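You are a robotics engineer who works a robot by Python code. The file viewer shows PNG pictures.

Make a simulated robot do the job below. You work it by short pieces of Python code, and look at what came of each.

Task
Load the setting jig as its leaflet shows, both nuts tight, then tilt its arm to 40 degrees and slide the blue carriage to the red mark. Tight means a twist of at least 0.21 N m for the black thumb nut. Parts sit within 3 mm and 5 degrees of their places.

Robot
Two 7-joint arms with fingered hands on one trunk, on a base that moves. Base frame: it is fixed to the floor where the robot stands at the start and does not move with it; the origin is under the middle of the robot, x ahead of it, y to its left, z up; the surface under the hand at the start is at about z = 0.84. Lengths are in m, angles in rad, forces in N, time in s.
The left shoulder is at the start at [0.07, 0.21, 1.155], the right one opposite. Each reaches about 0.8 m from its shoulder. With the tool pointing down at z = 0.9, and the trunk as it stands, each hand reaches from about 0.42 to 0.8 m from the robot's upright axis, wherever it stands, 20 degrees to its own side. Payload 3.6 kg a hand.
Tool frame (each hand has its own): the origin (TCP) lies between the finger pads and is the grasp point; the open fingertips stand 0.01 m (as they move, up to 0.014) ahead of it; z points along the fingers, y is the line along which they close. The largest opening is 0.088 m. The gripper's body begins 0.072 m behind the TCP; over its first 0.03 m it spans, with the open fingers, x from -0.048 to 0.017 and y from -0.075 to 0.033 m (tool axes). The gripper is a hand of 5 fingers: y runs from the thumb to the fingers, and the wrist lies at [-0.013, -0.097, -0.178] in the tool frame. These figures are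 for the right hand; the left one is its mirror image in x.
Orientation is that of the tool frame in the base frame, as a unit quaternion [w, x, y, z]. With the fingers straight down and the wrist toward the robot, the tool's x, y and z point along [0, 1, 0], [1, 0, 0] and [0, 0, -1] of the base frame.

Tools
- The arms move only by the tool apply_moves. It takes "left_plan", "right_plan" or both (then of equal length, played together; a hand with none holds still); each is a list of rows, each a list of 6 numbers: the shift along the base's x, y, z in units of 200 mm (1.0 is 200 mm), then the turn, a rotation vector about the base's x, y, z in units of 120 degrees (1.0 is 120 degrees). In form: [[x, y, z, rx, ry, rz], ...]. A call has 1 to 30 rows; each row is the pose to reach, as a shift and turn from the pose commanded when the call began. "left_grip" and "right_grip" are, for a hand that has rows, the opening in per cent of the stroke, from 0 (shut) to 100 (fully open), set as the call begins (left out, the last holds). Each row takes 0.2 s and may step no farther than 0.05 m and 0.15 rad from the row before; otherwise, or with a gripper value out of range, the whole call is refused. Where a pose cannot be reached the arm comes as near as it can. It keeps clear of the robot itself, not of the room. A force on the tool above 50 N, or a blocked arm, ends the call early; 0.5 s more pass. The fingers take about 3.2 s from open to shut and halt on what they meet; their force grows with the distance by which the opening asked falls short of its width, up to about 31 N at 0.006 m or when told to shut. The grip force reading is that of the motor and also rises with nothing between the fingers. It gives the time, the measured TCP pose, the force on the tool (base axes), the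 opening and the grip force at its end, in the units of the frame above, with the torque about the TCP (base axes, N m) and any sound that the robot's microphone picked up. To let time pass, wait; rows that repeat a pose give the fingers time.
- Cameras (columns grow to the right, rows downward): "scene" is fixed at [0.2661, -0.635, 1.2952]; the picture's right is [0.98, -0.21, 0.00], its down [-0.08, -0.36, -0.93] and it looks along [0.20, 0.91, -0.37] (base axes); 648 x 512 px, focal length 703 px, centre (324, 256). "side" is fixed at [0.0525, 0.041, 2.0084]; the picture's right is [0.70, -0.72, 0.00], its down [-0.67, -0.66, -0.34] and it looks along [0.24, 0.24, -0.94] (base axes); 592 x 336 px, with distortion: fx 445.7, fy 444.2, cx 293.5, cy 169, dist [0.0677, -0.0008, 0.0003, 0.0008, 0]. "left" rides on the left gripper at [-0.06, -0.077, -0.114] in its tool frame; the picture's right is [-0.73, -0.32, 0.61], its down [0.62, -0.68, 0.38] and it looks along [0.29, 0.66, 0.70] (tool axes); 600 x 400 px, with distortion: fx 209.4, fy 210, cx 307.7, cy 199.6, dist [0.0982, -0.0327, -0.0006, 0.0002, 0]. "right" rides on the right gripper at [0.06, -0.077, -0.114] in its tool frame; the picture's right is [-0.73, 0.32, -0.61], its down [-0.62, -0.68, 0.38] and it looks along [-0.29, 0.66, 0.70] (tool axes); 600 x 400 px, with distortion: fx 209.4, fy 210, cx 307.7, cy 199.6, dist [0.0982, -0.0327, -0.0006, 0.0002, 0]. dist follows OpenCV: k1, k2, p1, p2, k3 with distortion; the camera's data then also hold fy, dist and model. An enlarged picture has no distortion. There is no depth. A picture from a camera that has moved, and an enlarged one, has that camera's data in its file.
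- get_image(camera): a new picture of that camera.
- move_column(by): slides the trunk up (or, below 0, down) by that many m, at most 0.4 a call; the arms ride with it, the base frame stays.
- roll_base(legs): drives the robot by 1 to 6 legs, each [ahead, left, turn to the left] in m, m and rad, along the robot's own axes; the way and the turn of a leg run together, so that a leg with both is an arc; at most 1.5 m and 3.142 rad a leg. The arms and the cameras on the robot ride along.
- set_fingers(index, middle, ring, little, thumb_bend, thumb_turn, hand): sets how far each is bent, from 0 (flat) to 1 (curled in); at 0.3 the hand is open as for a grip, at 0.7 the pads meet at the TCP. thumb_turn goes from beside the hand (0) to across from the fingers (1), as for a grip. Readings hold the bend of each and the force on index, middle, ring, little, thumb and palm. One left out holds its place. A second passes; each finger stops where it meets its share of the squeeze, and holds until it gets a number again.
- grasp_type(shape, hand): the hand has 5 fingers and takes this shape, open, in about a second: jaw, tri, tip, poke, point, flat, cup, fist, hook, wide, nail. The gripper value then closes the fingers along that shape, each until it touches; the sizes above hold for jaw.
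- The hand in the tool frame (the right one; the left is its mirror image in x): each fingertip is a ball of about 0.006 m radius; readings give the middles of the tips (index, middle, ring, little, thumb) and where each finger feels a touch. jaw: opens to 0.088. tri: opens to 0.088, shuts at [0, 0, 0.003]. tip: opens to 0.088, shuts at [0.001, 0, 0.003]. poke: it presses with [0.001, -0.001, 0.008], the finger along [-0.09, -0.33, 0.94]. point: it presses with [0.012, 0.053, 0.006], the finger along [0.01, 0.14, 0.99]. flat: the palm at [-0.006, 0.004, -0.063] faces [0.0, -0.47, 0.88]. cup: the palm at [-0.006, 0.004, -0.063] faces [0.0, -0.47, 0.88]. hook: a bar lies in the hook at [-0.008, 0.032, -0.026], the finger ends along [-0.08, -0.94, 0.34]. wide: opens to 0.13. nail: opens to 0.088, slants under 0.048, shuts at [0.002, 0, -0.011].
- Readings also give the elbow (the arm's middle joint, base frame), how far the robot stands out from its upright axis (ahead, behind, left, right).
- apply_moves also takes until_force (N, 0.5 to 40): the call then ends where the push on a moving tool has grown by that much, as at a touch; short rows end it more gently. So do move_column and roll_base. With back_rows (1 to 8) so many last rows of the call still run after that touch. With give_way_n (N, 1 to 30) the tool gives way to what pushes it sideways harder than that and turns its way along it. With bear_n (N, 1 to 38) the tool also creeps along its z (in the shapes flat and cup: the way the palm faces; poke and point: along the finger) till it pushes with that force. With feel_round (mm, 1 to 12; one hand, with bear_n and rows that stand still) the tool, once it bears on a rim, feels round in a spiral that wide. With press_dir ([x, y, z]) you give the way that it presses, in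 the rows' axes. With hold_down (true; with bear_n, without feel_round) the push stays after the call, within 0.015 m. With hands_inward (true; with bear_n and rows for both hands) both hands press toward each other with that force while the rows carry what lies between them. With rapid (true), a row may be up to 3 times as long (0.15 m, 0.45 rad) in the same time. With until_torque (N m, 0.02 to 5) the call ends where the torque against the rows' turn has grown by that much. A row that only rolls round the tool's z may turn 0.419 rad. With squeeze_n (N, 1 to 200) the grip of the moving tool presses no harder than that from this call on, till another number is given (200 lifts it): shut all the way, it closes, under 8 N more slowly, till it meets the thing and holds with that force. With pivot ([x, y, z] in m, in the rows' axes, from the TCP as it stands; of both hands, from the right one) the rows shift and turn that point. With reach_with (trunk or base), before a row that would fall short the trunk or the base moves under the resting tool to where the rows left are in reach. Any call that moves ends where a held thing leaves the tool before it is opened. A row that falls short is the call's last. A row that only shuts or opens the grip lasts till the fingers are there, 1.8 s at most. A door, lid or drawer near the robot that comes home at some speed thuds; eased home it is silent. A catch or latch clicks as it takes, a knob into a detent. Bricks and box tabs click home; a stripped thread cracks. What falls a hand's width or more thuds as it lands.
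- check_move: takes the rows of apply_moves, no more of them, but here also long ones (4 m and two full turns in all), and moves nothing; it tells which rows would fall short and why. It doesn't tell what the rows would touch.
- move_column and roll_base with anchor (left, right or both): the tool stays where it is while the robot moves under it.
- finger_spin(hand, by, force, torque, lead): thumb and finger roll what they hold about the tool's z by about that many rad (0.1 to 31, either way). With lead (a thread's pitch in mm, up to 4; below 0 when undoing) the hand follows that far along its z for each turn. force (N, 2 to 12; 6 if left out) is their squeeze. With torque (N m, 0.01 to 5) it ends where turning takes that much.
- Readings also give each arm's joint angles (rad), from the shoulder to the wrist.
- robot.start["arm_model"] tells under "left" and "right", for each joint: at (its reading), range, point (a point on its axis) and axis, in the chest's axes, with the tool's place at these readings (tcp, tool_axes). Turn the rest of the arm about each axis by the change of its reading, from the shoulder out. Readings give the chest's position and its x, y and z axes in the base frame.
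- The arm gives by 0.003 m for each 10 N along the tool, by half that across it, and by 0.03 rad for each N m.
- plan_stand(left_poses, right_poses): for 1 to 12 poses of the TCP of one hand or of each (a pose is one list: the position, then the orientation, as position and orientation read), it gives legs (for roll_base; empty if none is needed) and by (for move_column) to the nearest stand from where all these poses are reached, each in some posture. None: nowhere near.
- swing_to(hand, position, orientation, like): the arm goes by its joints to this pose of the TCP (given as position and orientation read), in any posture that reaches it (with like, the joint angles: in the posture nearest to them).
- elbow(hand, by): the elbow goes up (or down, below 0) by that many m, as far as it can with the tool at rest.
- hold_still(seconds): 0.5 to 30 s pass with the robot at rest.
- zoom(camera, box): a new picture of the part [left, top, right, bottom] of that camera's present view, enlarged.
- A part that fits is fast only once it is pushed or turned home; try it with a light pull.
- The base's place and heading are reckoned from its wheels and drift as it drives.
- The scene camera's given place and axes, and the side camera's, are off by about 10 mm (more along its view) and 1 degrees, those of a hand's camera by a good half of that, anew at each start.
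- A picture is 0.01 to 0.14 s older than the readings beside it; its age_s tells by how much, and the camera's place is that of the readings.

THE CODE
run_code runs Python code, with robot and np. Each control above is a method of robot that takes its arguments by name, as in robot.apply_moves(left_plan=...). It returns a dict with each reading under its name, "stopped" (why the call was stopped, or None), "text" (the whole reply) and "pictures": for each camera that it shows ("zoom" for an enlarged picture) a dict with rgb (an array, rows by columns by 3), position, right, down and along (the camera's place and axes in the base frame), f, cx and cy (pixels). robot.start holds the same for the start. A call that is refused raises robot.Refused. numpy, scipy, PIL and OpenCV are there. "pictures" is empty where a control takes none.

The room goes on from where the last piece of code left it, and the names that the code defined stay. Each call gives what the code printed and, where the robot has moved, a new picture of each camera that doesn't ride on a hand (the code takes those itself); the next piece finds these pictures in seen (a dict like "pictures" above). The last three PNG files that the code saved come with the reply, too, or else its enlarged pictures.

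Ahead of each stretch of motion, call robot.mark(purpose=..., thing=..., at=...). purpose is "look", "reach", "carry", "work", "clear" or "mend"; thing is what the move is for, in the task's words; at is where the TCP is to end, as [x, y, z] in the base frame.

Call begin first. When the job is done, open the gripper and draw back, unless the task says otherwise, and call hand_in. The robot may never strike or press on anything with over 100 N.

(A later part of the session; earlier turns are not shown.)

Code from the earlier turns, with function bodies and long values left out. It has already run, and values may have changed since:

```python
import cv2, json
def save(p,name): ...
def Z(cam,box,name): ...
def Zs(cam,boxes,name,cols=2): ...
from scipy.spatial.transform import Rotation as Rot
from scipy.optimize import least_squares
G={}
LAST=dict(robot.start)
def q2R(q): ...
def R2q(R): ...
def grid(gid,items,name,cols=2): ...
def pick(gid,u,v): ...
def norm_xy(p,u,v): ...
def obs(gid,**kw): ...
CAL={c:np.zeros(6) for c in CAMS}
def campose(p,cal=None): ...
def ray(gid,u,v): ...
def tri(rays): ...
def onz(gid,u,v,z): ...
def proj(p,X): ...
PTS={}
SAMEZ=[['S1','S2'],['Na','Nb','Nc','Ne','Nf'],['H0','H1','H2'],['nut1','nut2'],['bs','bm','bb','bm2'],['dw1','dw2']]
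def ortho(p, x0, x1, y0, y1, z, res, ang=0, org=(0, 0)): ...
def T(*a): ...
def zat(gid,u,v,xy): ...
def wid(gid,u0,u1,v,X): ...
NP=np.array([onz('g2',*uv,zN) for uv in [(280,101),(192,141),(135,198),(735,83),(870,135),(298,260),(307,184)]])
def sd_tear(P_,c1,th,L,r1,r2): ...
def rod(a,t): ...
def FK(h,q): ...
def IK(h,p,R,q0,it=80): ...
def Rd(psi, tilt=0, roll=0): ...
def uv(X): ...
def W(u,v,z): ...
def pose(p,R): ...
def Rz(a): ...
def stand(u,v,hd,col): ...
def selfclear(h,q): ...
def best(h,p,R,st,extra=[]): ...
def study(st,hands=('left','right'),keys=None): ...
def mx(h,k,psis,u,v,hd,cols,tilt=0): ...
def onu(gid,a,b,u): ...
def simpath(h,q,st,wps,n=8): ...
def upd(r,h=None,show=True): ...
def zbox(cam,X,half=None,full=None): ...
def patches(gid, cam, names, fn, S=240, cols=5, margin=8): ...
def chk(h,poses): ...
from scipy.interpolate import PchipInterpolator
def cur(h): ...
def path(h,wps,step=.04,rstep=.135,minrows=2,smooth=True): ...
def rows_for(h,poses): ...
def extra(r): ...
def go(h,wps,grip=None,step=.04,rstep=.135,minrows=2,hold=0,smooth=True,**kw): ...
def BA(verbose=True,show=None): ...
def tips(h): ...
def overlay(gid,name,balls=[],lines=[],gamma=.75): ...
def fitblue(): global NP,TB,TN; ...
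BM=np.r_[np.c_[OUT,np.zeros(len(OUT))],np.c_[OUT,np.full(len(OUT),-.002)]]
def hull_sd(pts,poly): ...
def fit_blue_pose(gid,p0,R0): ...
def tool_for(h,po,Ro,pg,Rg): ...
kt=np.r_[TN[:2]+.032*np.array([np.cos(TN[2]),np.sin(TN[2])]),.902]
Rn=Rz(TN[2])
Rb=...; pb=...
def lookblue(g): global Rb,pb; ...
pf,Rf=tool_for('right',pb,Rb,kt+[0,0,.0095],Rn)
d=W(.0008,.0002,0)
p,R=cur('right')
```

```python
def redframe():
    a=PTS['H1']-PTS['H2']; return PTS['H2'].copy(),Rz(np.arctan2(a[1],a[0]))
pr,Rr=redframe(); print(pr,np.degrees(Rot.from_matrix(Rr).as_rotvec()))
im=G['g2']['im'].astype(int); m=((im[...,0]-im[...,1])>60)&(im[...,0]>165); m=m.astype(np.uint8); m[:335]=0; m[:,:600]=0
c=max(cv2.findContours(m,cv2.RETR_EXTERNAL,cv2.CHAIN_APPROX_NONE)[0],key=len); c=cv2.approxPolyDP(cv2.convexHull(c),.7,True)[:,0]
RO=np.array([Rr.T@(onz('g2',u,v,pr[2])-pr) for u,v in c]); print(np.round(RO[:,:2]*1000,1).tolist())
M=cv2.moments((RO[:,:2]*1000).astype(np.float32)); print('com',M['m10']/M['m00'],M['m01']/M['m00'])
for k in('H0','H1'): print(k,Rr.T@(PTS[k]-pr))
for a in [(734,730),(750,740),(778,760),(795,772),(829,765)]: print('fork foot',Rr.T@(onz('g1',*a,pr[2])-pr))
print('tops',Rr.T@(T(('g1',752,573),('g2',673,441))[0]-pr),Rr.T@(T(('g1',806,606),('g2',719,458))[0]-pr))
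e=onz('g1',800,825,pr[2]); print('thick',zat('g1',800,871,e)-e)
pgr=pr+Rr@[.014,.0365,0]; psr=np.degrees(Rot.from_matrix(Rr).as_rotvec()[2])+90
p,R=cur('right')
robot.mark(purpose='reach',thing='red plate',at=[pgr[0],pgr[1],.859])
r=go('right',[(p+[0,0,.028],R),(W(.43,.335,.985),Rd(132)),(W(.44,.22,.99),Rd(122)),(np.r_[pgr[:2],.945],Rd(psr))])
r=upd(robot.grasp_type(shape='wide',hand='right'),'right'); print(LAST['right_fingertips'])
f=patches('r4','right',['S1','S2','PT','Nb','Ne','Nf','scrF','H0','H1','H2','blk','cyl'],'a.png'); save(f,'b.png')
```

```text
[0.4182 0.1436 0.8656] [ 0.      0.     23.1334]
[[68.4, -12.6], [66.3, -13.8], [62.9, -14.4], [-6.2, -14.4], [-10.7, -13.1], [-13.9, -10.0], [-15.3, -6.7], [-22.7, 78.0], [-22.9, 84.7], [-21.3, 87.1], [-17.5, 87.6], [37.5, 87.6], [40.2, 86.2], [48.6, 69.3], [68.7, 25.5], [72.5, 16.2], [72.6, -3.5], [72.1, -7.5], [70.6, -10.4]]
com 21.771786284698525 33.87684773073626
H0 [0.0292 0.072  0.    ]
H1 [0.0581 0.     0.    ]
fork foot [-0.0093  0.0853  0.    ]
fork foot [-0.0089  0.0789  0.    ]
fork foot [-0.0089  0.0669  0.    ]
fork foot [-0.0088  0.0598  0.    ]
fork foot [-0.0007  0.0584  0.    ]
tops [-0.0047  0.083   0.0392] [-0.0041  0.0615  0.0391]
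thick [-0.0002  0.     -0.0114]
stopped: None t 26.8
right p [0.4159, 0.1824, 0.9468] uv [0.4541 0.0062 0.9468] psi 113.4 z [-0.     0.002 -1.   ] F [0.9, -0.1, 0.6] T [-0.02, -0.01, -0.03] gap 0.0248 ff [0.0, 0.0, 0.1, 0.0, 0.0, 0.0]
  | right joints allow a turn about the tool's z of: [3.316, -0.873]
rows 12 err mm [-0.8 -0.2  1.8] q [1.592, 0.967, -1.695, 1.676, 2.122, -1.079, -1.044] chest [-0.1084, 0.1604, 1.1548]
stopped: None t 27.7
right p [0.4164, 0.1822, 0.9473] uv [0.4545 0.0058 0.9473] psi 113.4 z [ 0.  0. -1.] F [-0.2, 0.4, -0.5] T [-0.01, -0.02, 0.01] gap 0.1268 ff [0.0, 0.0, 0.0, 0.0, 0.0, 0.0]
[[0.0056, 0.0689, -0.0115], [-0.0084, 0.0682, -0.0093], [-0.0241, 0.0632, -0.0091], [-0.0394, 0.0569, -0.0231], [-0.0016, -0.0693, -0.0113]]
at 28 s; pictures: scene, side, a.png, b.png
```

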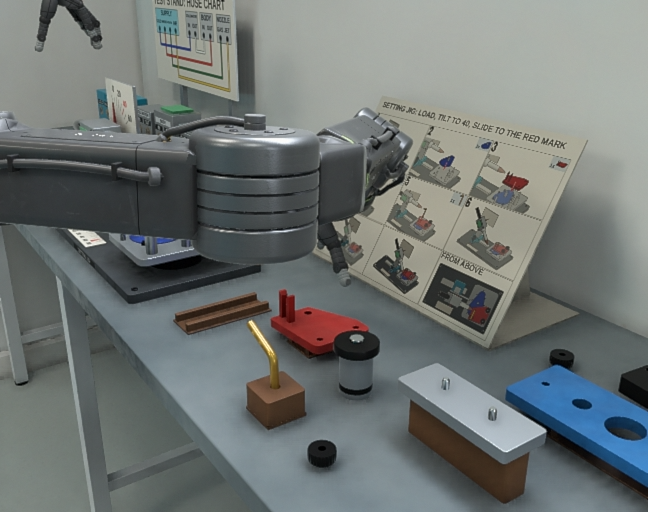

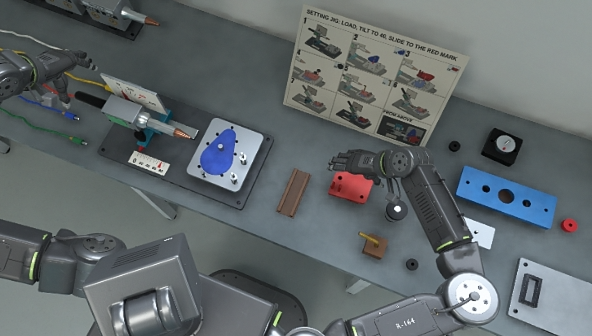

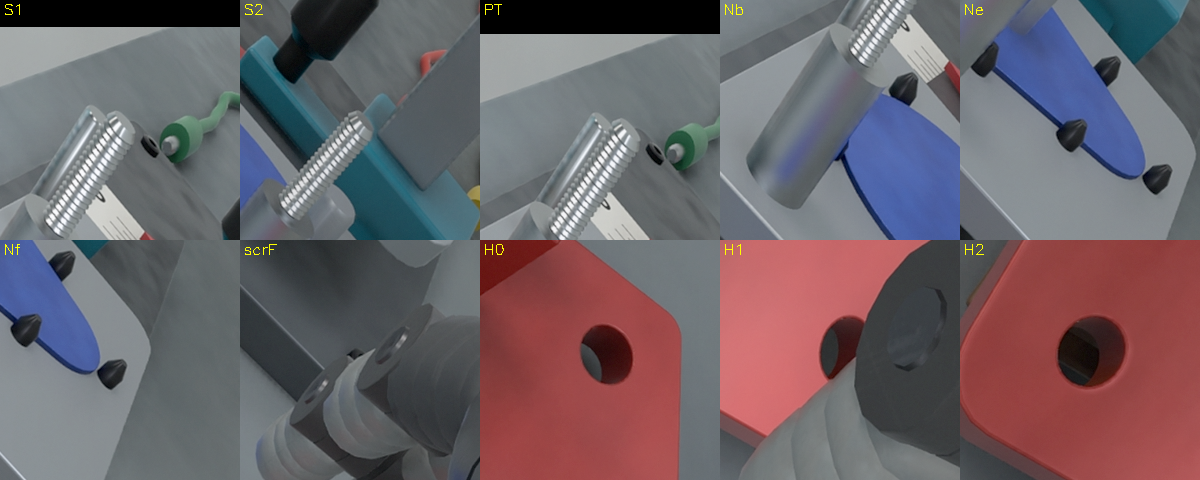

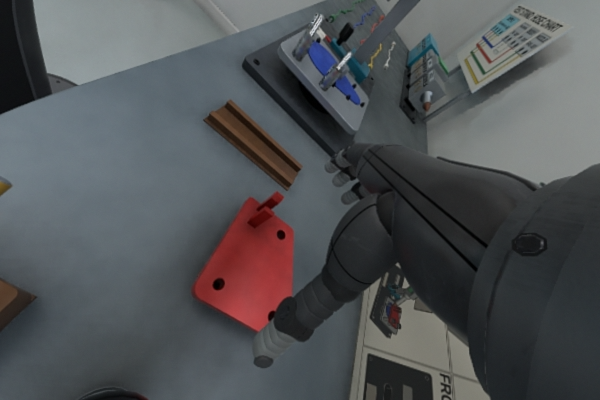

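```python
obs('r4',H0=(606.5,354),H2=(1092,351),Ne=(1083,122),Nf=(123,362),S2=(364,118)); BA()
pr,Rr=redframe(); pgr=pr+Rr@[.0185,.0368,0]; pgr[2]=pr[2]-.0060; psr=np.degrees(Rot.from_matrix(Rr).as_rotvec()[2])+90
print(LAST['right_bend'],pgr,psr)
robot.mark(purpose='reach',thing='red plate',at=pgr.tolist())
r=go('right',[(pgr+[0,0,.045],Rd(psr)),(pgr,Rd(psr))],step=.022,squeeze_n=26)
X=cur('right')[0]
grid('t6',[zbox('scene',X,75),zbox('right',X,170),zbox('side',X,50)],'a.png');
print([np.round(1000*Rr.T@(t-pr),1) for t in tips('right')])
```

```text
scene [ 1.3 -4.1 -4.7] [-0.26 -0.98 -0.64]
side [ 8.4  2.6 -2.5] [ 0.12 -0.49 -0.81]
left [-1.2 -5.5  8.1] [-0.23  0.21 -0.33]
right [ 2.7  2.7 -1.5] [-0.31 -0.21  0.04]
odo [ 0.001  -0.     -0.0017]
H2 [0.4181 0.1448 0.8661] [0.4 0.4 0.6]
S1 [0.2042 0.4036 0.9617] [0.5 0.4 0.6]
S2 [0.2571 0.426  0.9619] [0.4 0.4 0.6]
blk [0.3458 0.0319 0.8745] [0.7 0.7 0.7]
knob [0.2889 0.2793 0.8779] [0.3 0.3 0.6]
nut1 [ 0.3802 -0.0636  0.8572] [0.9 0.8 0.7]
nut2 [0.7137 0.0646 0.8573] [1.  1.  0.7]
rms 0.49611683419374847
big r3 Na [0.6 2.1]
left [ 0.   0.  -0.1 -0.1  0.4 -0.1] left [-0.  -0.   0.1 -0.  -0.3  0. ] right [-0.4 -0.2  0.3  0.8 -1.2  0.5] right [ 0.3 -0.1 -0.   0.1  0.6  0.1] right [ 0.3  0.1 -0.  -1.   1.1  0.4] right [ 0.   0.1 -0.1 -0.1 -0.1 -0.5] right [-0.1  0.1 -0.1  0.1 -0.5 -0.5] 
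[0.14, 0.18, 0.19, 0.15, 0.0, 1.0] [0.4205 0.1859 0.8601] 113.2506646555584
stopped: None t 30.0
right p [0.422, 0.1877, 0.8563] uv [0.4618 0.0087 0.8563] psi 112.8 z [ 0.002  0.    -1.   ] F [0.2, -0.4, -0.3] T [0.02, -0.01, -0.05] gap 0.1301 ff [0.0, 0.0, 0.1, 0.0, 0.0, 0.0]
  | right joints allow a turn about the tool's z of: [0.524, -1.047]
rows 5 err mm [ 1.5  1.8 -3.8] q [1.421, 0.902, -1.731, 1.574, 2.084, -0.941, -1.159] chest [-0.1084, 0.1604, 1.1553]
[array([ 15.5, 107.7,   2.8]), array([ 29.6, 108.3,   1.7]), array([ 44.8, 108.8,   5.5]), array([ 58.8, 102.4,  21.3]), array([ 20.1, -32.7,   3.5])]
at 30 s; pictures: scene, side, a.png
```

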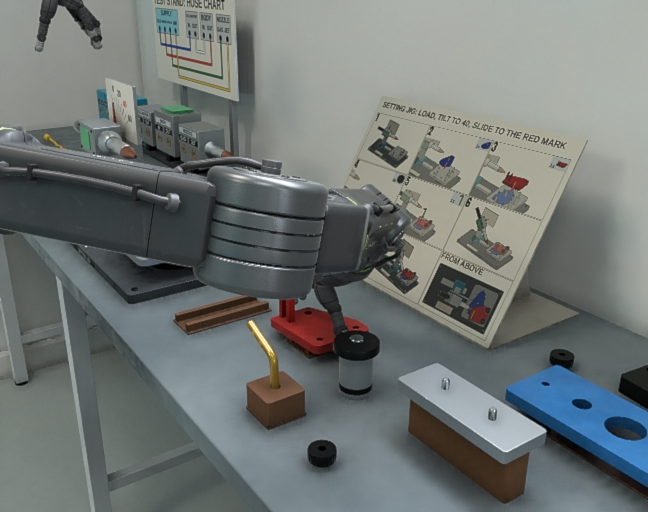

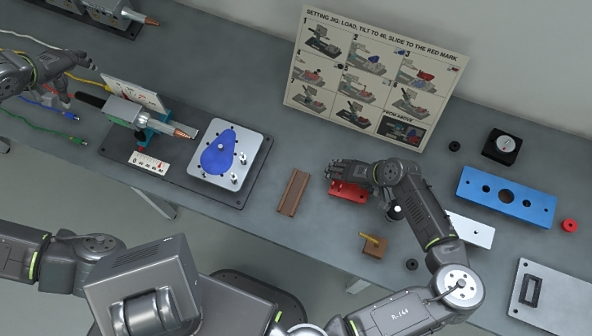

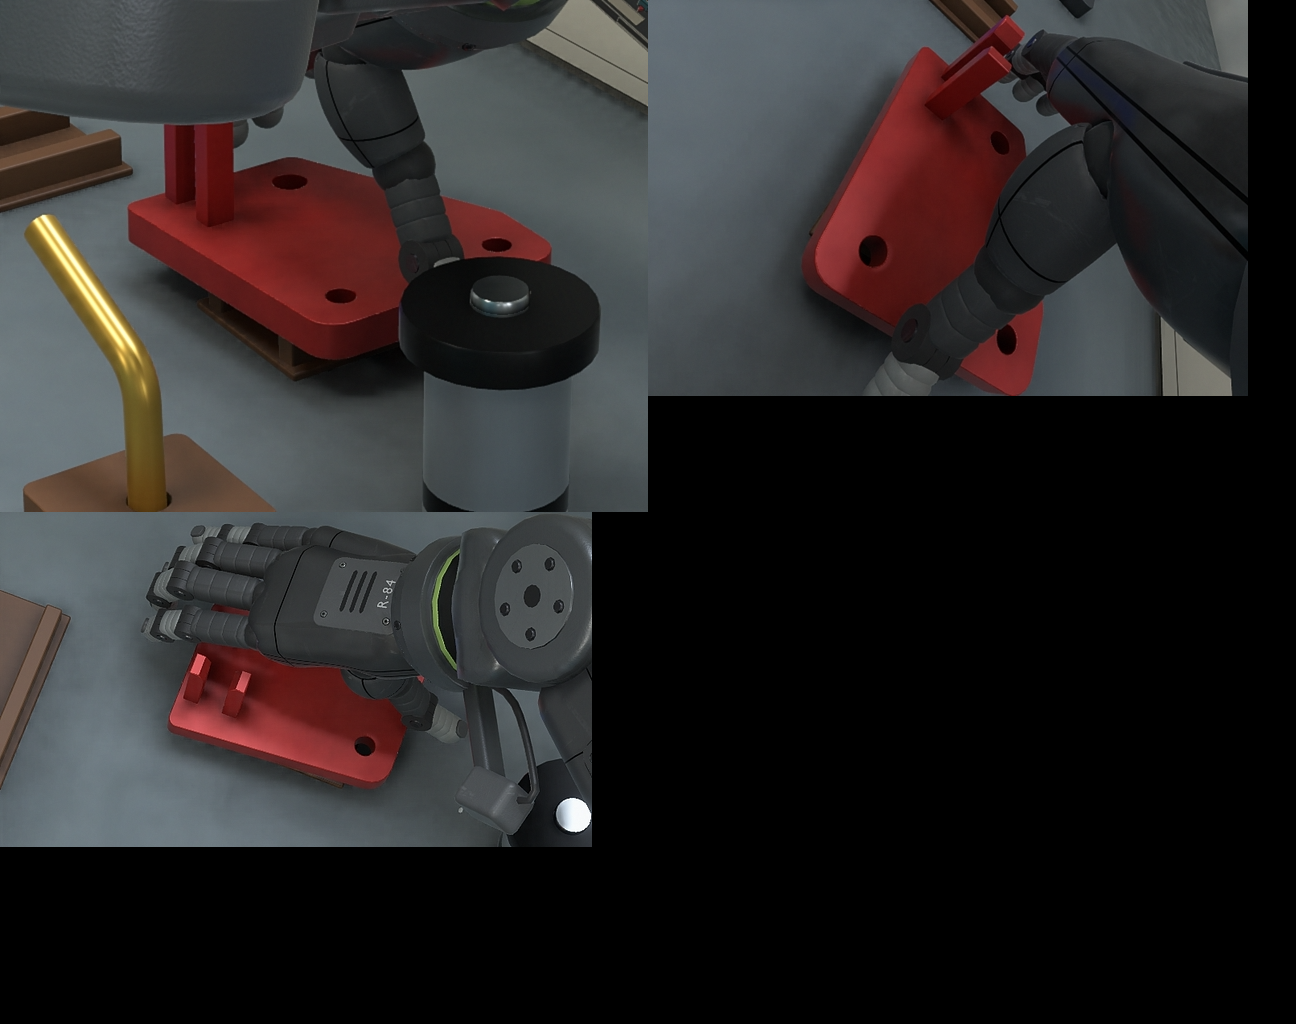

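```python
CMD={h:cur(h) for h in('left','right')}
CMD['right']=(CMD['right'][0]+[-.0003,-.0003,.0008],Rd(psr-.2))
def path(h,wps,step=.04,rstep=.135,minrows=2,smooth=True):
    p0,R0=CMD[h]; Ps=[p0]+[np.array(w[0],float) for w in wps]; Rs=[R0]+[w[1] for w in wps]
    rv=[Rot.from_matrix(Rs[i+1]@Rs[i].T).as_rotvec() for i in range(len(wps))]
    d=[max(np.linalg.norm(Ps[i+1]-Ps[i])/step,np.linalg.norm(rv[i])/rstep,1e-3) for i in range(len(wps))]
    s=np.r_[0,np.cumsum(d)]; f=PchipInterpolator(s,np.array(Ps))
    n=max(minrows,int(np.ceil(s[-1]+(1 if smooth and s[-1]>1 else 0))))
    while True:
        w=np.ones(n)
        if smooth and n>2: w[0]=.6; w[-1]=.4
        ts=np.cumsum(w)/w.sum()*s[-1]; out=[]
        for t in ts:
            i=min(np.searchsorted(s,t)-1,len(d)-1); i=max(i,0)
            out.append((f(min(t,s[-1])),Rot.from_rotvec(rv[i]*(t-s[i])/d[i]).as_matrix()@Rs[i]))
        pp=np.array([p0]+[o[0] for o in out])
        if np.linalg.norm(np.diff(pp,axis=0),axis=1).max()<.049: return out
        n+=1
def rows_for(h,poses):
    p0,R0=CMD[h]
    return [[float(x) for x in np.r_[(np.array(p)-p0)/.2,Rot.from_matrix(R@R0.T).as_rotvec()/np.radians(120)]] for p,R in poses]
def go(h,wps,grip=None,step=.04,rstep=.135,minrows=2,hold=0,smooth=True,**kw):
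    ps=path(h,wps,step,rstep,minrows,smooth); ps+=[ps[-1]]*hold
    assert len(ps)<=30,len(ps)
    a={h+'_plan':rows_for(h,ps)}
    if grip is not None: a[h+'_grip']=grip
    r=upd(robot.apply_moves(**a,**kw),h); extra(r); p,R=cur(h); pc,Rc=ps[-1]
    print('rows',len(ps),'err uv mm',np.round(uv(p-pc)*1000,1),'q',LAST[h+'_joint angles'],'chest',LAST['chest position'])
    if r['stopped'] or 'bear_n' in kw or 'give_way_n' in kw or np.linalg.norm(p-pc)>.006: CMD[h]=(p,R)
    else: CMD[h]=(pc+.4*(p-pc),Rot.from_rotvec(.4*Rot.from_matrix(R@Rc.T).as_rotvec()).as_matrix()@Rc)
    return r
r=go('right',[(pgr-[0,0,.0005],Rd(psr))],grip=88,minrows=3)
print(LAST['right_bend'],[np.round(1000*Rr.T@(t-pr),1) for t in tips('right')])
```

```text
stopped: None t 31.2
right p [0.4207, 0.184, 0.8613] uv [0.4591 0.0058 0.8613] psi 112.8 z [ 0.002  0.    -1.   ] F [-0.2, 0.1, 0.7] T [-0.02, 0.0, -0.02] gap 0.1147 ff [0.1, 0.0, 0.0, 0.0, 0.0, 0.0]
  | right joints allow a turn about the tool's z of: [0.698, -1.047]
rows 3 err uv mm [-0.6 -1.8  1.7] q [1.426, 0.911, -1.73, 1.587, 2.082, -0.946, -1.154] chest [-0.1085, 0.1603, 1.1553]
[0.21, 0.21, 0.19, 0.11, 0.0, 1.0] [array([12.9, 97.1,  2. ]), array([27.7, 97.7,  0.6]), array([41.5, 99.1,  3.3]), array([54.9, 93.1, 20.7]), array([ 17.7, -28.8,   1.9])]
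at 31 s; pictures: scene, side
```

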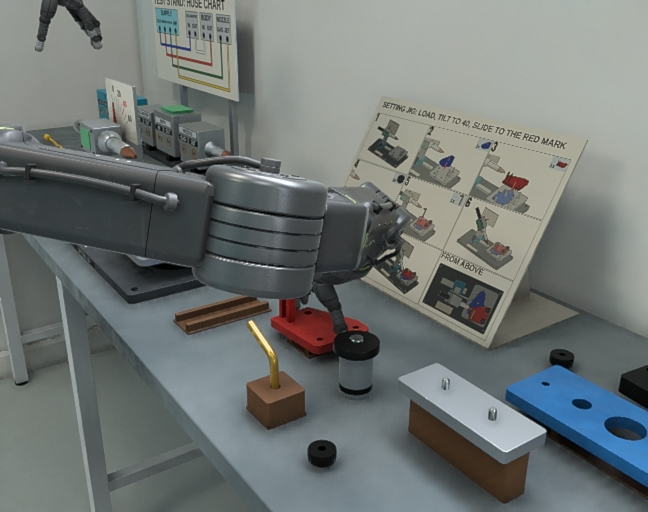

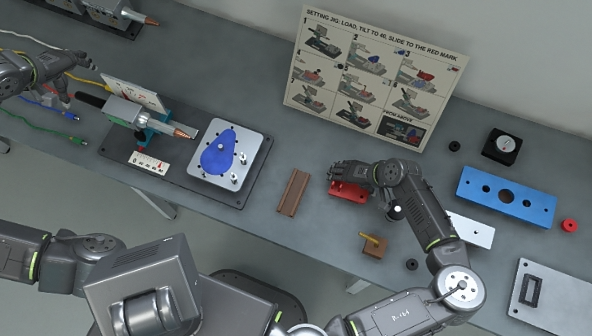

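```python
p,R=CMD['right']
r=go('right',[(p+W(0,.001,-.0025),R)],minrows=1)
r=upd(robot.set_fingers(hand='right',index=.45,middle=.45,thumb_bend=.45),'right'); extra(r)
print(LAST['right_bend'],LAST['right_finger_force'],[np.round(1000*Rr.T@(t-pr),1) for t in tips('right')])
X=cur('right')[0]
grid('t6',[zbox('scene',X,75),zbox('right',X+W(0,-.02,0),200),zbox('side',X,50),zbox('left',X,70)],'a.png');
print([l for l in r['text'].split('\n') if 'touch' in l])
```

```text
stopped: None t 32.0
right p [0.4207, 0.1868, 0.8582] uv [0.4602 0.0084 0.8582] psi 112.8 z [ 0.002  0.    -1.   ] F [-0.4, 0.0, -0.2] T [-0.02, 0.02, 0.01] gap 0.1148 ff [0.0, 0.1, 0.1, 0.1, 0.1, 0.1]
  | right joints allow a turn about the tool's z of: [0.524, -1.222]
rows 1 err uv mm [0.7 0.5 0.4] q [1.419, 0.908, -1.73, 1.583, 2.079, -0.941, -1.154] chest [-0.1084, 0.1604, 1.1553]
stopped: None t 33.1
right p [0.4206, 0.1863, 0.8578] uv [0.4599 0.008  0.8578] psi 112.8 z [ 0.  0. -1.] F [0.4, -1.1, -0.4] T [-0.01, 0.01, 0.01] gap 0.0961 ff [12.6, 11.6, 0.1, 0.0, 24.8, 0.0]
[0.3, 0.27, 0.19, 0.11, 0.0, 1.0] 24.8 [array([12.6, 89.9, -7.4]), array([27.9, 91. , -8.2]), array([ 42.4, 101.2,  -0.2]), array([55.7, 95.2, 17.2]), array([ 39.8, -17.7,  -2.2])]
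['right_touch: [[0.0072, 0.0487, -0.0068], [-0.0092, 0.0515, -0.0001], -, -, [-0.0202, -0.0505, -0.0106]]']
at 33 s; pictures: scene, side, a.png
```

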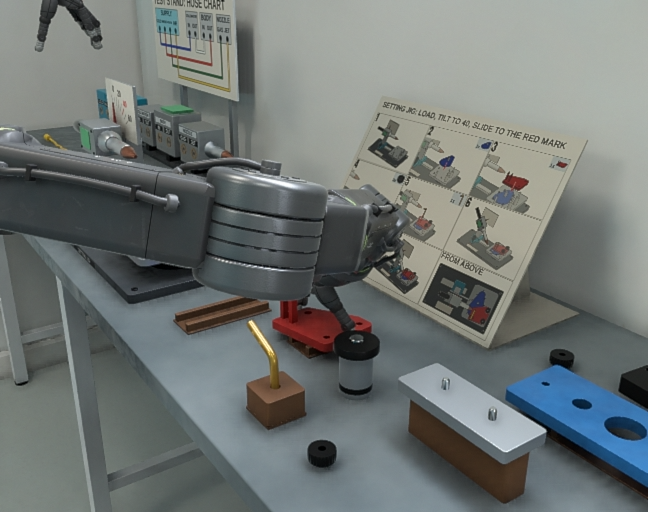

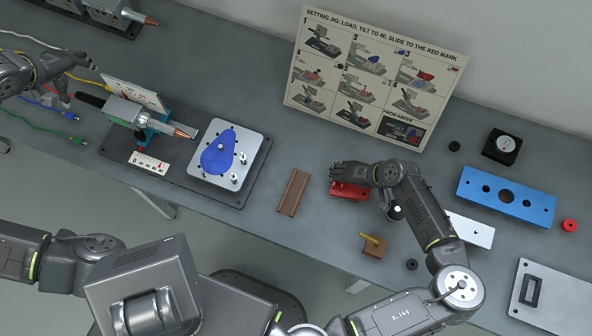

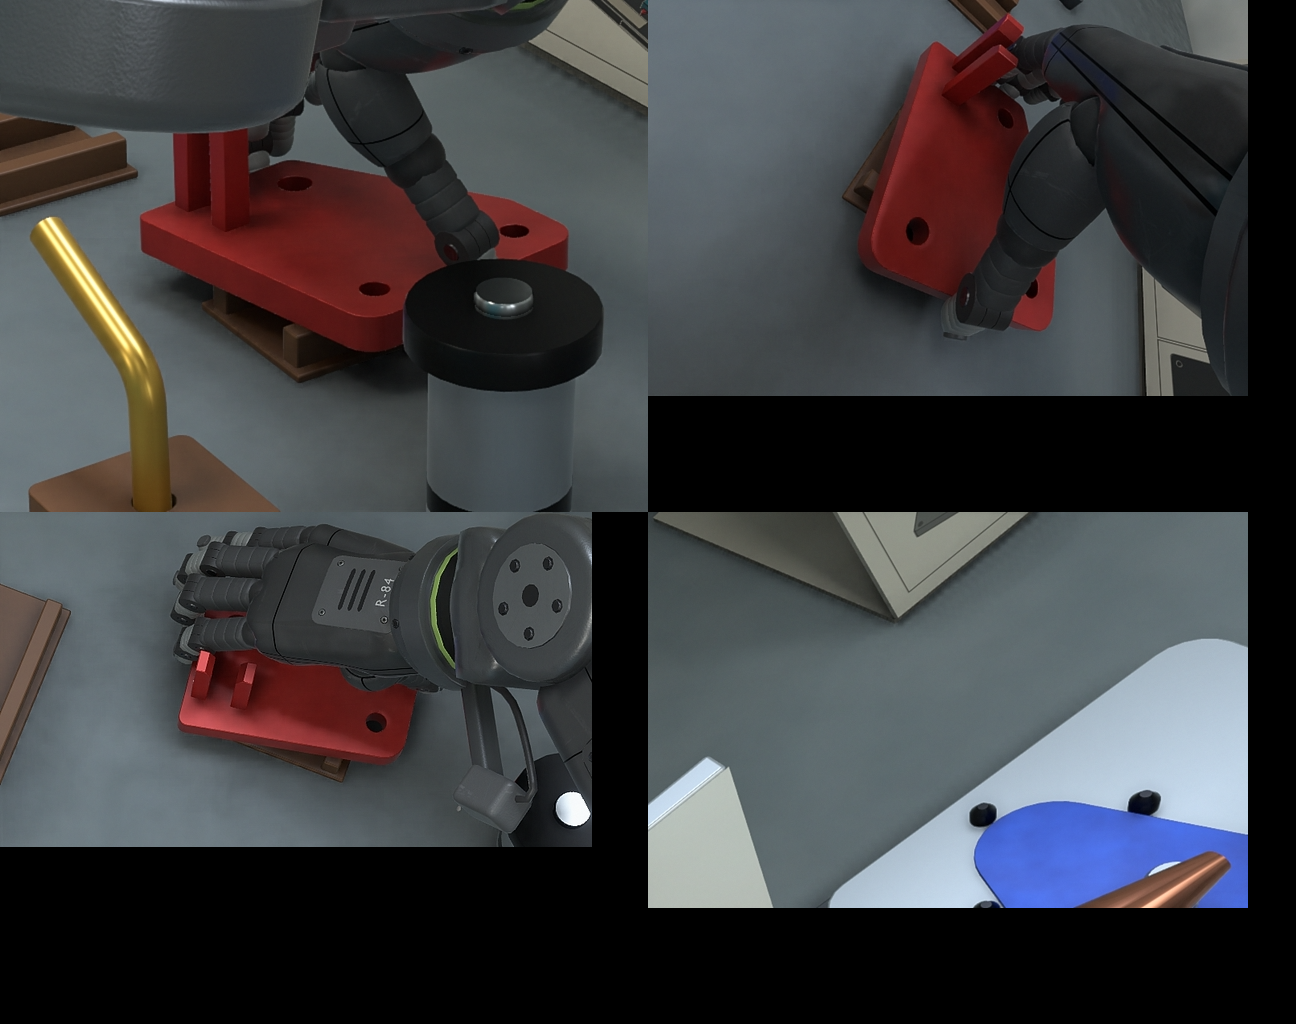

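```python
RM=dict(H0=Rr.T@(PTS['H0']-pr),H1=Rr.T@(PTS['H1']-pr),H2=np.zeros(3),FA=Rr.T@(T(('g1',752,573),('g2',673,441))[0]-pr),FB=Rr.T@(T(('g1',806,606),('g2',719,458))[0]-pr))
def fit_rigid(M,ob,p0,R0):
    rs=[(M[n],ray(g,u,v)) for n,g,u,v in ob]
    def f(x):
        R=Rot.from_rotvec(x[3:]).as_matrix()@R0
        return np.concatenate([np.cross(R@m+p0+x[:3]-o,d) for m,(o,d) in rs])*1000
    s=least_squares(f,np.zeros(6)); R=Rot.from_rotvec(s.x[3:]).as_matrix()@R0; p=p0+s.x[:3]
    print('pose',p,uv(p),'ypr',Rot.from_matrix(R).as_euler('ZYX',degrees=True),'res mm',np.round(np.linalg.norm(s.fun.reshape(-1,3),axis=1),2)); return p,R
po,Ro=fit_rigid(RM,[('H0','t6',294,184),('H1','t6',514,231),('H2','t6',374,289),('H0','t6',1005,118),('H2','t6',917,231),('H2','t6',376,722)],pr,Rr)
robot.mark(purpose='carry',thing='red plate',at=(PTS['S1']+W(.012,.04,-.022)).tolist())
p,R=CMD['right']
r=go('right',[(p+W(0,.004,.04),R)],step=.012)
print(LAST['right_fingertips'],LAST.get('right_touch'))
X=cur('right')[0]
grid('t7',[zbox('scene',X,75),zbox('right',X+W(0,-.02,0),200),zbox('side',X,50)],'a.png');
```

```text
pose [0.427  0.1462 0.8669] [ 0.4502 -0.0314  0.8669] ypr [30.3248 -0.0242 -1.3055] res mm [0.71 0.52 0.34 0.96 1.25 0.81]
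stopped: None t 34.5
right p [0.4194, 0.1889, 0.8975] uv [0.4599 0.0108 0.8975] psi 112.8 z [ 0.  0. -1.] F [-0.7, -1.5, -2.0] T [-0.02, 0.06, 0.0] gap 0.0958 ff [13.9, 12.0, 0.1, 0.0, 25.6, 0.0]
  | right joints allow a turn about the tool's z of: [3.491, -1.047]
rows 5 err uv mm [ 0.1 -1.3 -0.5] q [1.484, 0.93, -1.695, 1.632, 2.077, -1.005, -1.082] chest [-0.1082, 0.1604, 1.1553]
[[0.0065, 0.0527, -0.0009], [-0.0086, 0.0552, 0.0002], [-0.0232, 0.0642, -0.0081], [-0.0366, 0.0583, -0.0255], [-0.0208, -0.0538, -0.006]] [[0.0075, 0.0497, -0.0061], [-0.0091, 0.0516, -0.0007], None, None, [-0.0201, -0.0501, -0.0101]]
at 34 s; pictures: scene, side, a.png
```

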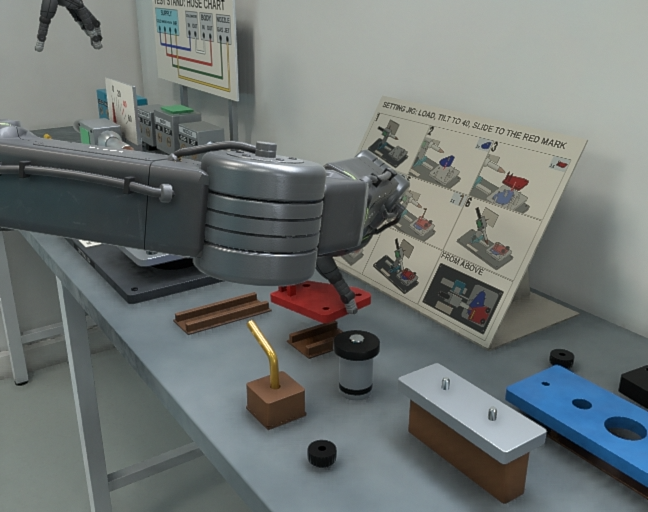

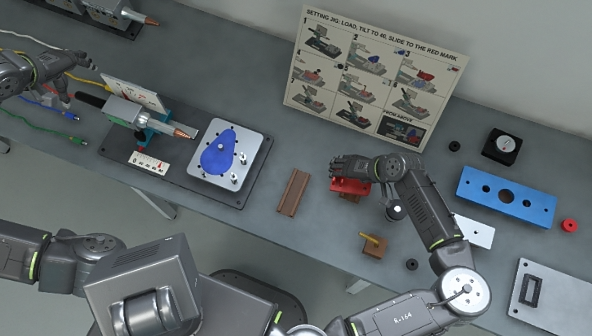

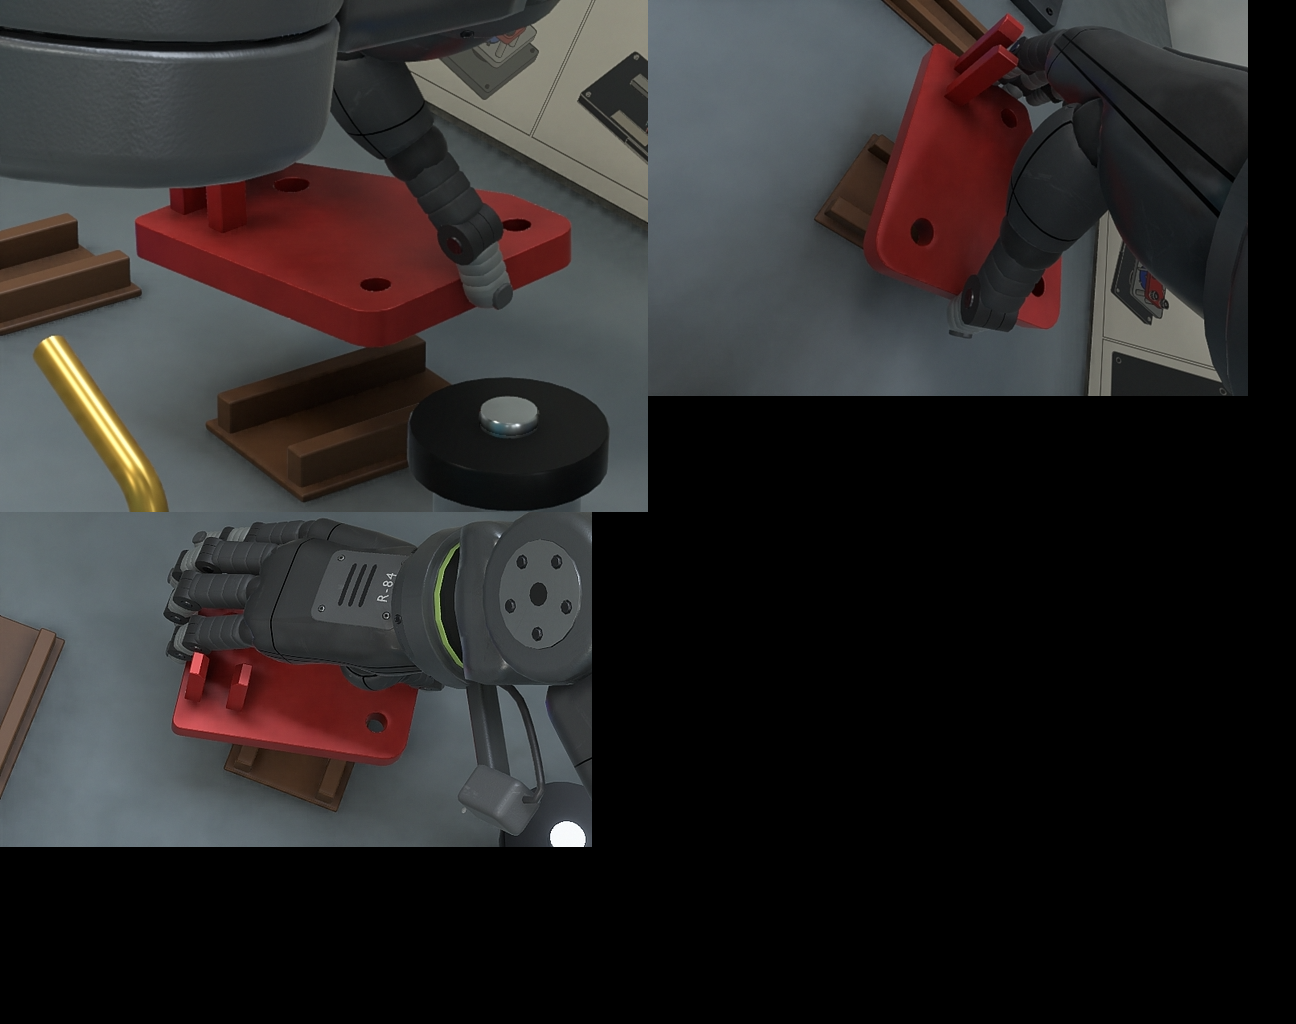

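```python
po,Ro=fit_rigid(RM,[('H0','t7',291,185),('H1','t7',516,225),('H2','t7',375,284),('H0','t7',1008,119),('H2','t7',922,232),('H2','t7',376,722),('FA','t7',197,662),('FB','t7',242,674)],pr+[0,0,.04],Rr)
a=PTS['S2']-PTS['S1']; Rj=Rz(np.arctan2(a[1],a[0])); print(np.linalg.norm(a),np.degrees(np.arctan2(a[1],a[0])))
pj=(PTS['S1']+PTS['S2'])/2-Rj@RM['H1']/2; pj[2]=.948
pf,Rf=tool_for('right',po,Ro,pj,Rj); print(uv(pf),Rf)
wps=[(W(.43,.10,.975),Rf),(pf+W(.008,-.10,.05),Rf),(pf+W(0,-.015,.045),Rf),(pf+[0,0,.033],Rf)]
t=robot.check_move(right_plan=rows_for('right',wps+[(pf,Rf)]))['text']; print(t)
r=go('right',wps,step=.03)
X=pj+W(.025,.03,.02)
grid('t8',[zbox('scene',X,54),zbox('right',pj+[0,0,.02],90),zbox('side',X,50),('right',None)],'a.png');
```

```text
pose [0.4266 0.1502 0.9062] [ 0.4515 -0.0277  0.9062] ypr [30.7293 -1.5222 -1.4335] res mm [0.12 0.27 0.15 0.17 0.17 0.06 0.84 0.99]
0.05754876812167593 22.965675159748898
[0.3582 0.3295 0.9399] [[-0.965  -0.2601 -0.0342]
 [-0.2607  0.9653  0.0127]
 [ 0.0297  0.0211 -0.9993]]
every row is in reach
right fingertips at the last pose, as now bent (base frame): [[0.181, 0.492, 0.942], [0.195, 0.498, 0.941], [0.207, 0.511, 0.948], [0.221, 0.509, 0.965], [0.236, 0.396, 0.944]]
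stopped: None t 37.7
right p [0.2016, 0.4443, 0.9737] uv [0.3586 0.3308 0.9737] psi 105.3 z [-0.035  0.007 -0.999] F [1.1, -0.3, -2.4] T [0.01, 0.03, -0.01] gap 0.0958 ff [15.6, 13.1, 0.1, 0.1, 28.1, 0.1]
  | right joints allow a turn about the tool's z of: [1.92, -1.396]
rows 14 err uv mm [0.4 1.3 0.8] q [1.782, 0.204, -1.805, 1.819, 1.641, -0.677, 0.19] chest [-0.1082, 0.1611, 1.1544]
at 38 s; pictures: scene, side, a.png
```

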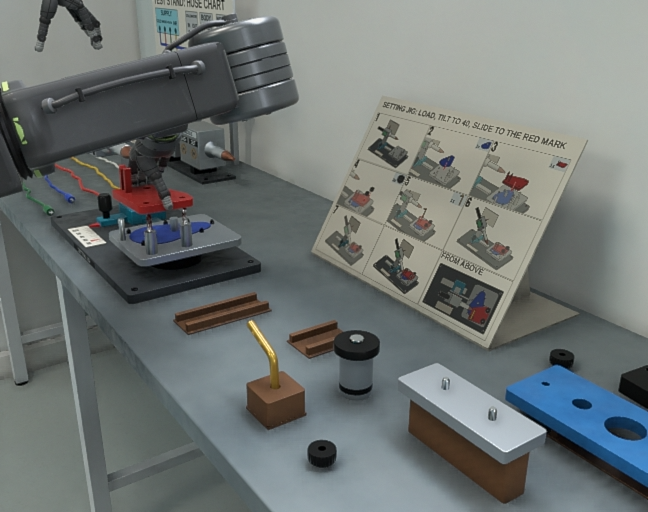

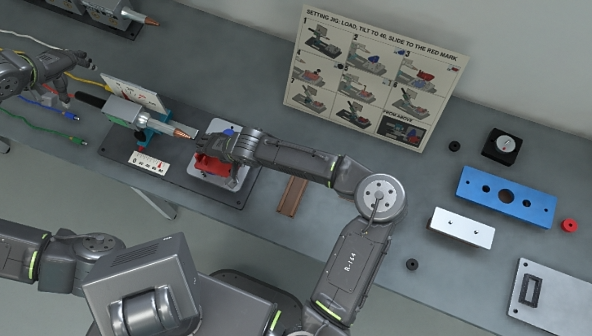

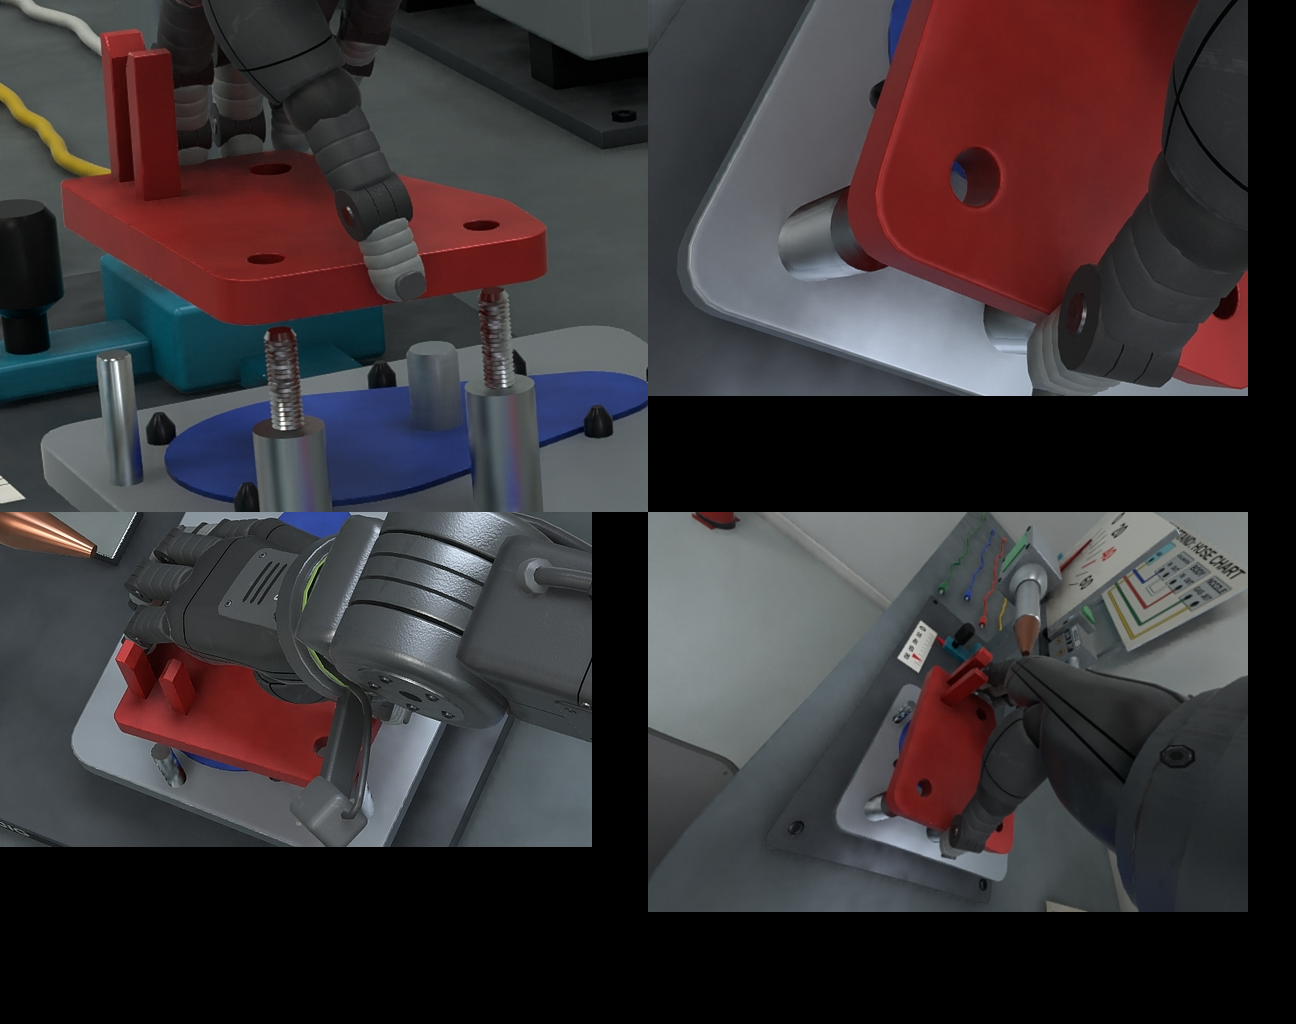

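```python
PTS['scrN']=onz('g2',970,301,PTS['scrF'][2]); obs('g2',scrN=(970,301)); SAMEZ.append(['scrN','scrF'])
grid('t9',[zbox('right',PTS['scrN']),zbox('right',PTS['scrF']),zbox('right',pj+Rj@[.01,.075,.033]),zbox('scene',PTS['scrN'])],None)
overlay('t9','a.png')
for p,k in zip(G['t9']['ps'],['scrN','scrF','PT','scrN']): print(k,proj(p,PTS[k])+p['off'])
```

```text
scrN [[299.5424 201.3266]]
scrF [[946.7939 236.6348]]
PT [[-11.9629 721.7477]]
scrN [[974.3284 771.4489]]
at 38 s; pictures: a.png
```

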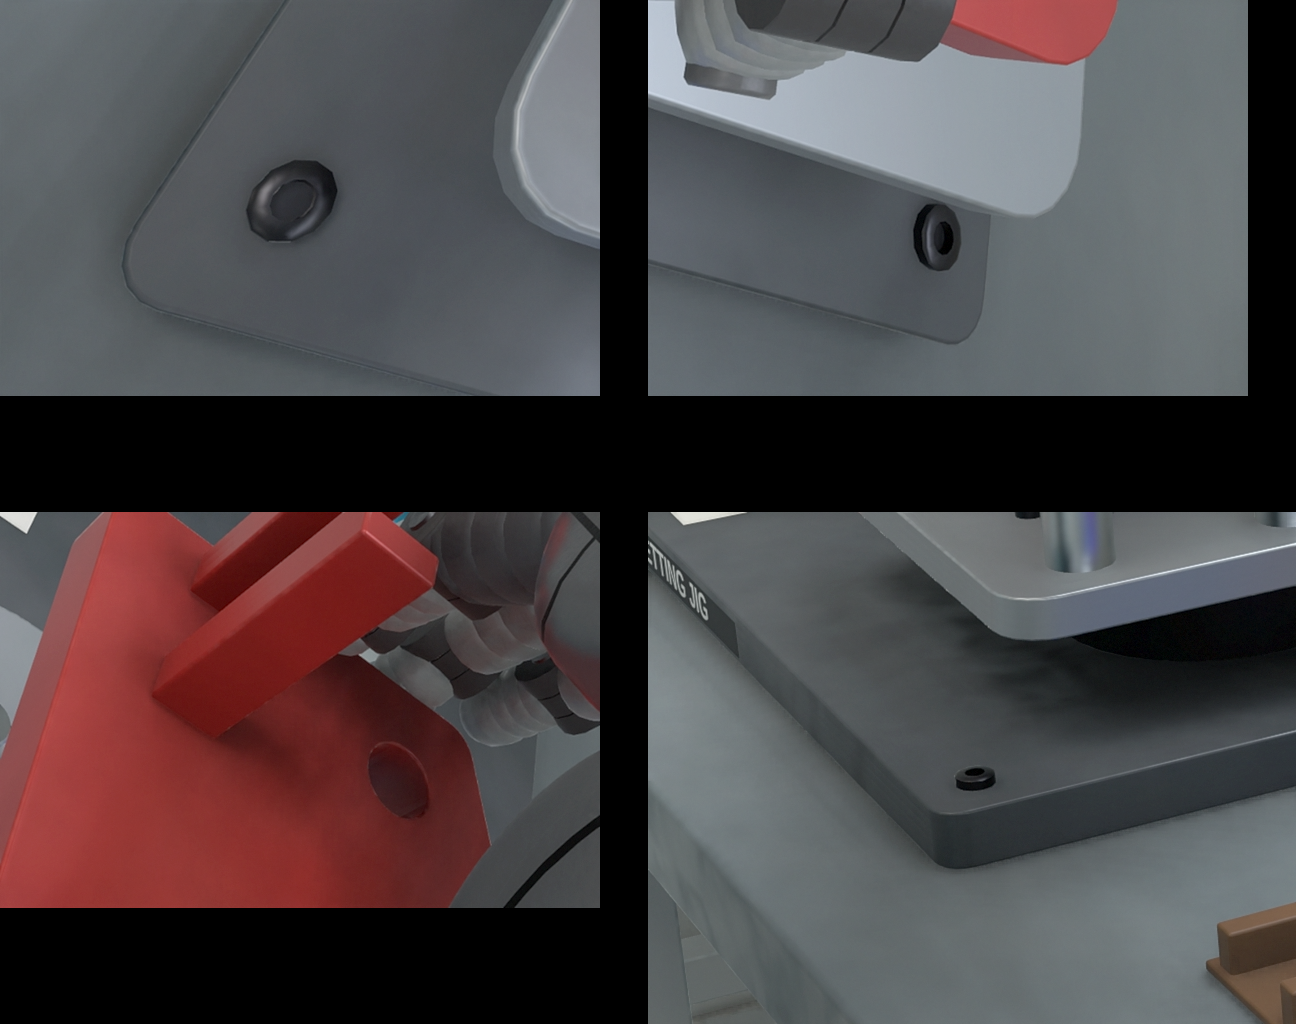

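```python
obs('t9',scrN=[(294,201),(975,772)],scrF=(943,237)); BA(show=['S1','S2'])
def circ(c,r,n=40): a=np.linspace(0,2*np.pi,n); return np.array(c)+r*np.c_[np.cos(a),np.sin(a),0*a]
def campose(p,cal=None):
    c=(cal or CAL)[p['cam']]
    R=np.array([p['right'],p['down'],p['along']]).T
    o=np.array(p['position'])+R@c[:3]
    if cal is None: o=o+FIX.get((p['cam'],tuple(np.round(p['position'],4))),0)
    return o, R@Rot.from_rotvec(c[3:]).as_matrix()
FIX={}
def fixpose(ob):
    p=pick(*ob[0][1:])[0]; k=(p['cam'],tuple(np.round(p['position'],4))); FIX.pop(k,None)
    rs=[(PTS[n],ray(g,u,v)) for n,g,u,v in ob]
    s=least_squares(lambda x:np.r_[np.concatenate([np.cross(X-o-x,d) for X,(o,d) in rs])/.0003,x/[.001,.001,.0005]],np.zeros(3)); FIX[k]=s.x; print('fix',uv(s.x)*1000)
fixpose([('scrN','t9',294,201),('scrF','t9',943,237)])
pr,Rr=redframe(); RM=dict(H0=Rr.T@(PTS['H0']-pr),H1=Rr.T@(PTS['H1']-pr),H2=np.zeros(3),FA=Rr.T@(T(('g1',752,573),('g2',673,441))[0]-pr),FB=Rr.T@(T(('g1',806,606),('g2',719,458))[0]-pr))
po,Ro=fit_rigid(RM,[('H0','t8',269,169),('H1','t8',481,225),('H2','t8',265,258.5),('H2','t8',974.5,177),('H0','t9',399,780),('FA','t8',122,32),('FB','t8',149,51),('FA','t8',126,652),('FB','t8',171,671)],pj,Rj)
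for a,b in(('H2','S1'),('H1','S2')): print(a,uv(po+Ro@(RM[a]-[0,0,.012])-PTS[b])*1000)
overlay('t8','a.png',[],[circ([*PTS[k][:2],z],.009) for k in('S1','S2') for z in(.900,.936)])
```

```text
scene [ 2.7 -4.3 -4.7] [-0.28 -1.06 -0.67]
side [ 8.8  2.4 -2.5] [ 0.11 -0.51 -0.89]
left [-0.8 -5.2  7.7] [-0.29  0.18 -0.4 ]
right [ 2.9  2.9 -1.5] [-0.26 -0.25 -0.04]
odo [ 0.0014  0.0002 -0.0018]
S1 [0.204  0.4034 0.9617] [0.3 0.3 0.6]
S2 [0.2569 0.4259 0.9619] [0.3 0.3 0.6]
rms 0.4896706899380327
big r3 Na [0.5 2.1]
left [ 0.   0.  -0.1 -0.1  0.4 -0.1] left [-0.  -0.1  0.1  0.  -0.3 -0.1] right [ 0.1  0.   0.   0.   0.2 -0.2] right [-0.5 -0.2  0.3  0.7 -1.3  0.6] right [ 0.2 -0.1 -0.   0.1  0.6  0.2] right [ 0.2  0.  -0.  -0.8  0.8  0.4] right [ 0.   0.1 -0.1 -0.2 -0.1 -0.5] right [-0.1  0.1 -0.1 -0.  -0.4 -0.4] 
fix [0.1838 0.048  0.0355]
pose [0.2017 0.4046 0.9802] [0.3433 0.2942 0.9802] ypr [23.1276  0.8242  1.3979] res mm [0.24 0.2  0.15 0.2  0.19 0.58 0.4  0.59 0.82]
H2 [-1.7533  2.2653  6.4844]
H1 [-1.3612  2.3547  5.4301]
at 38 s; pictures: a.png
```

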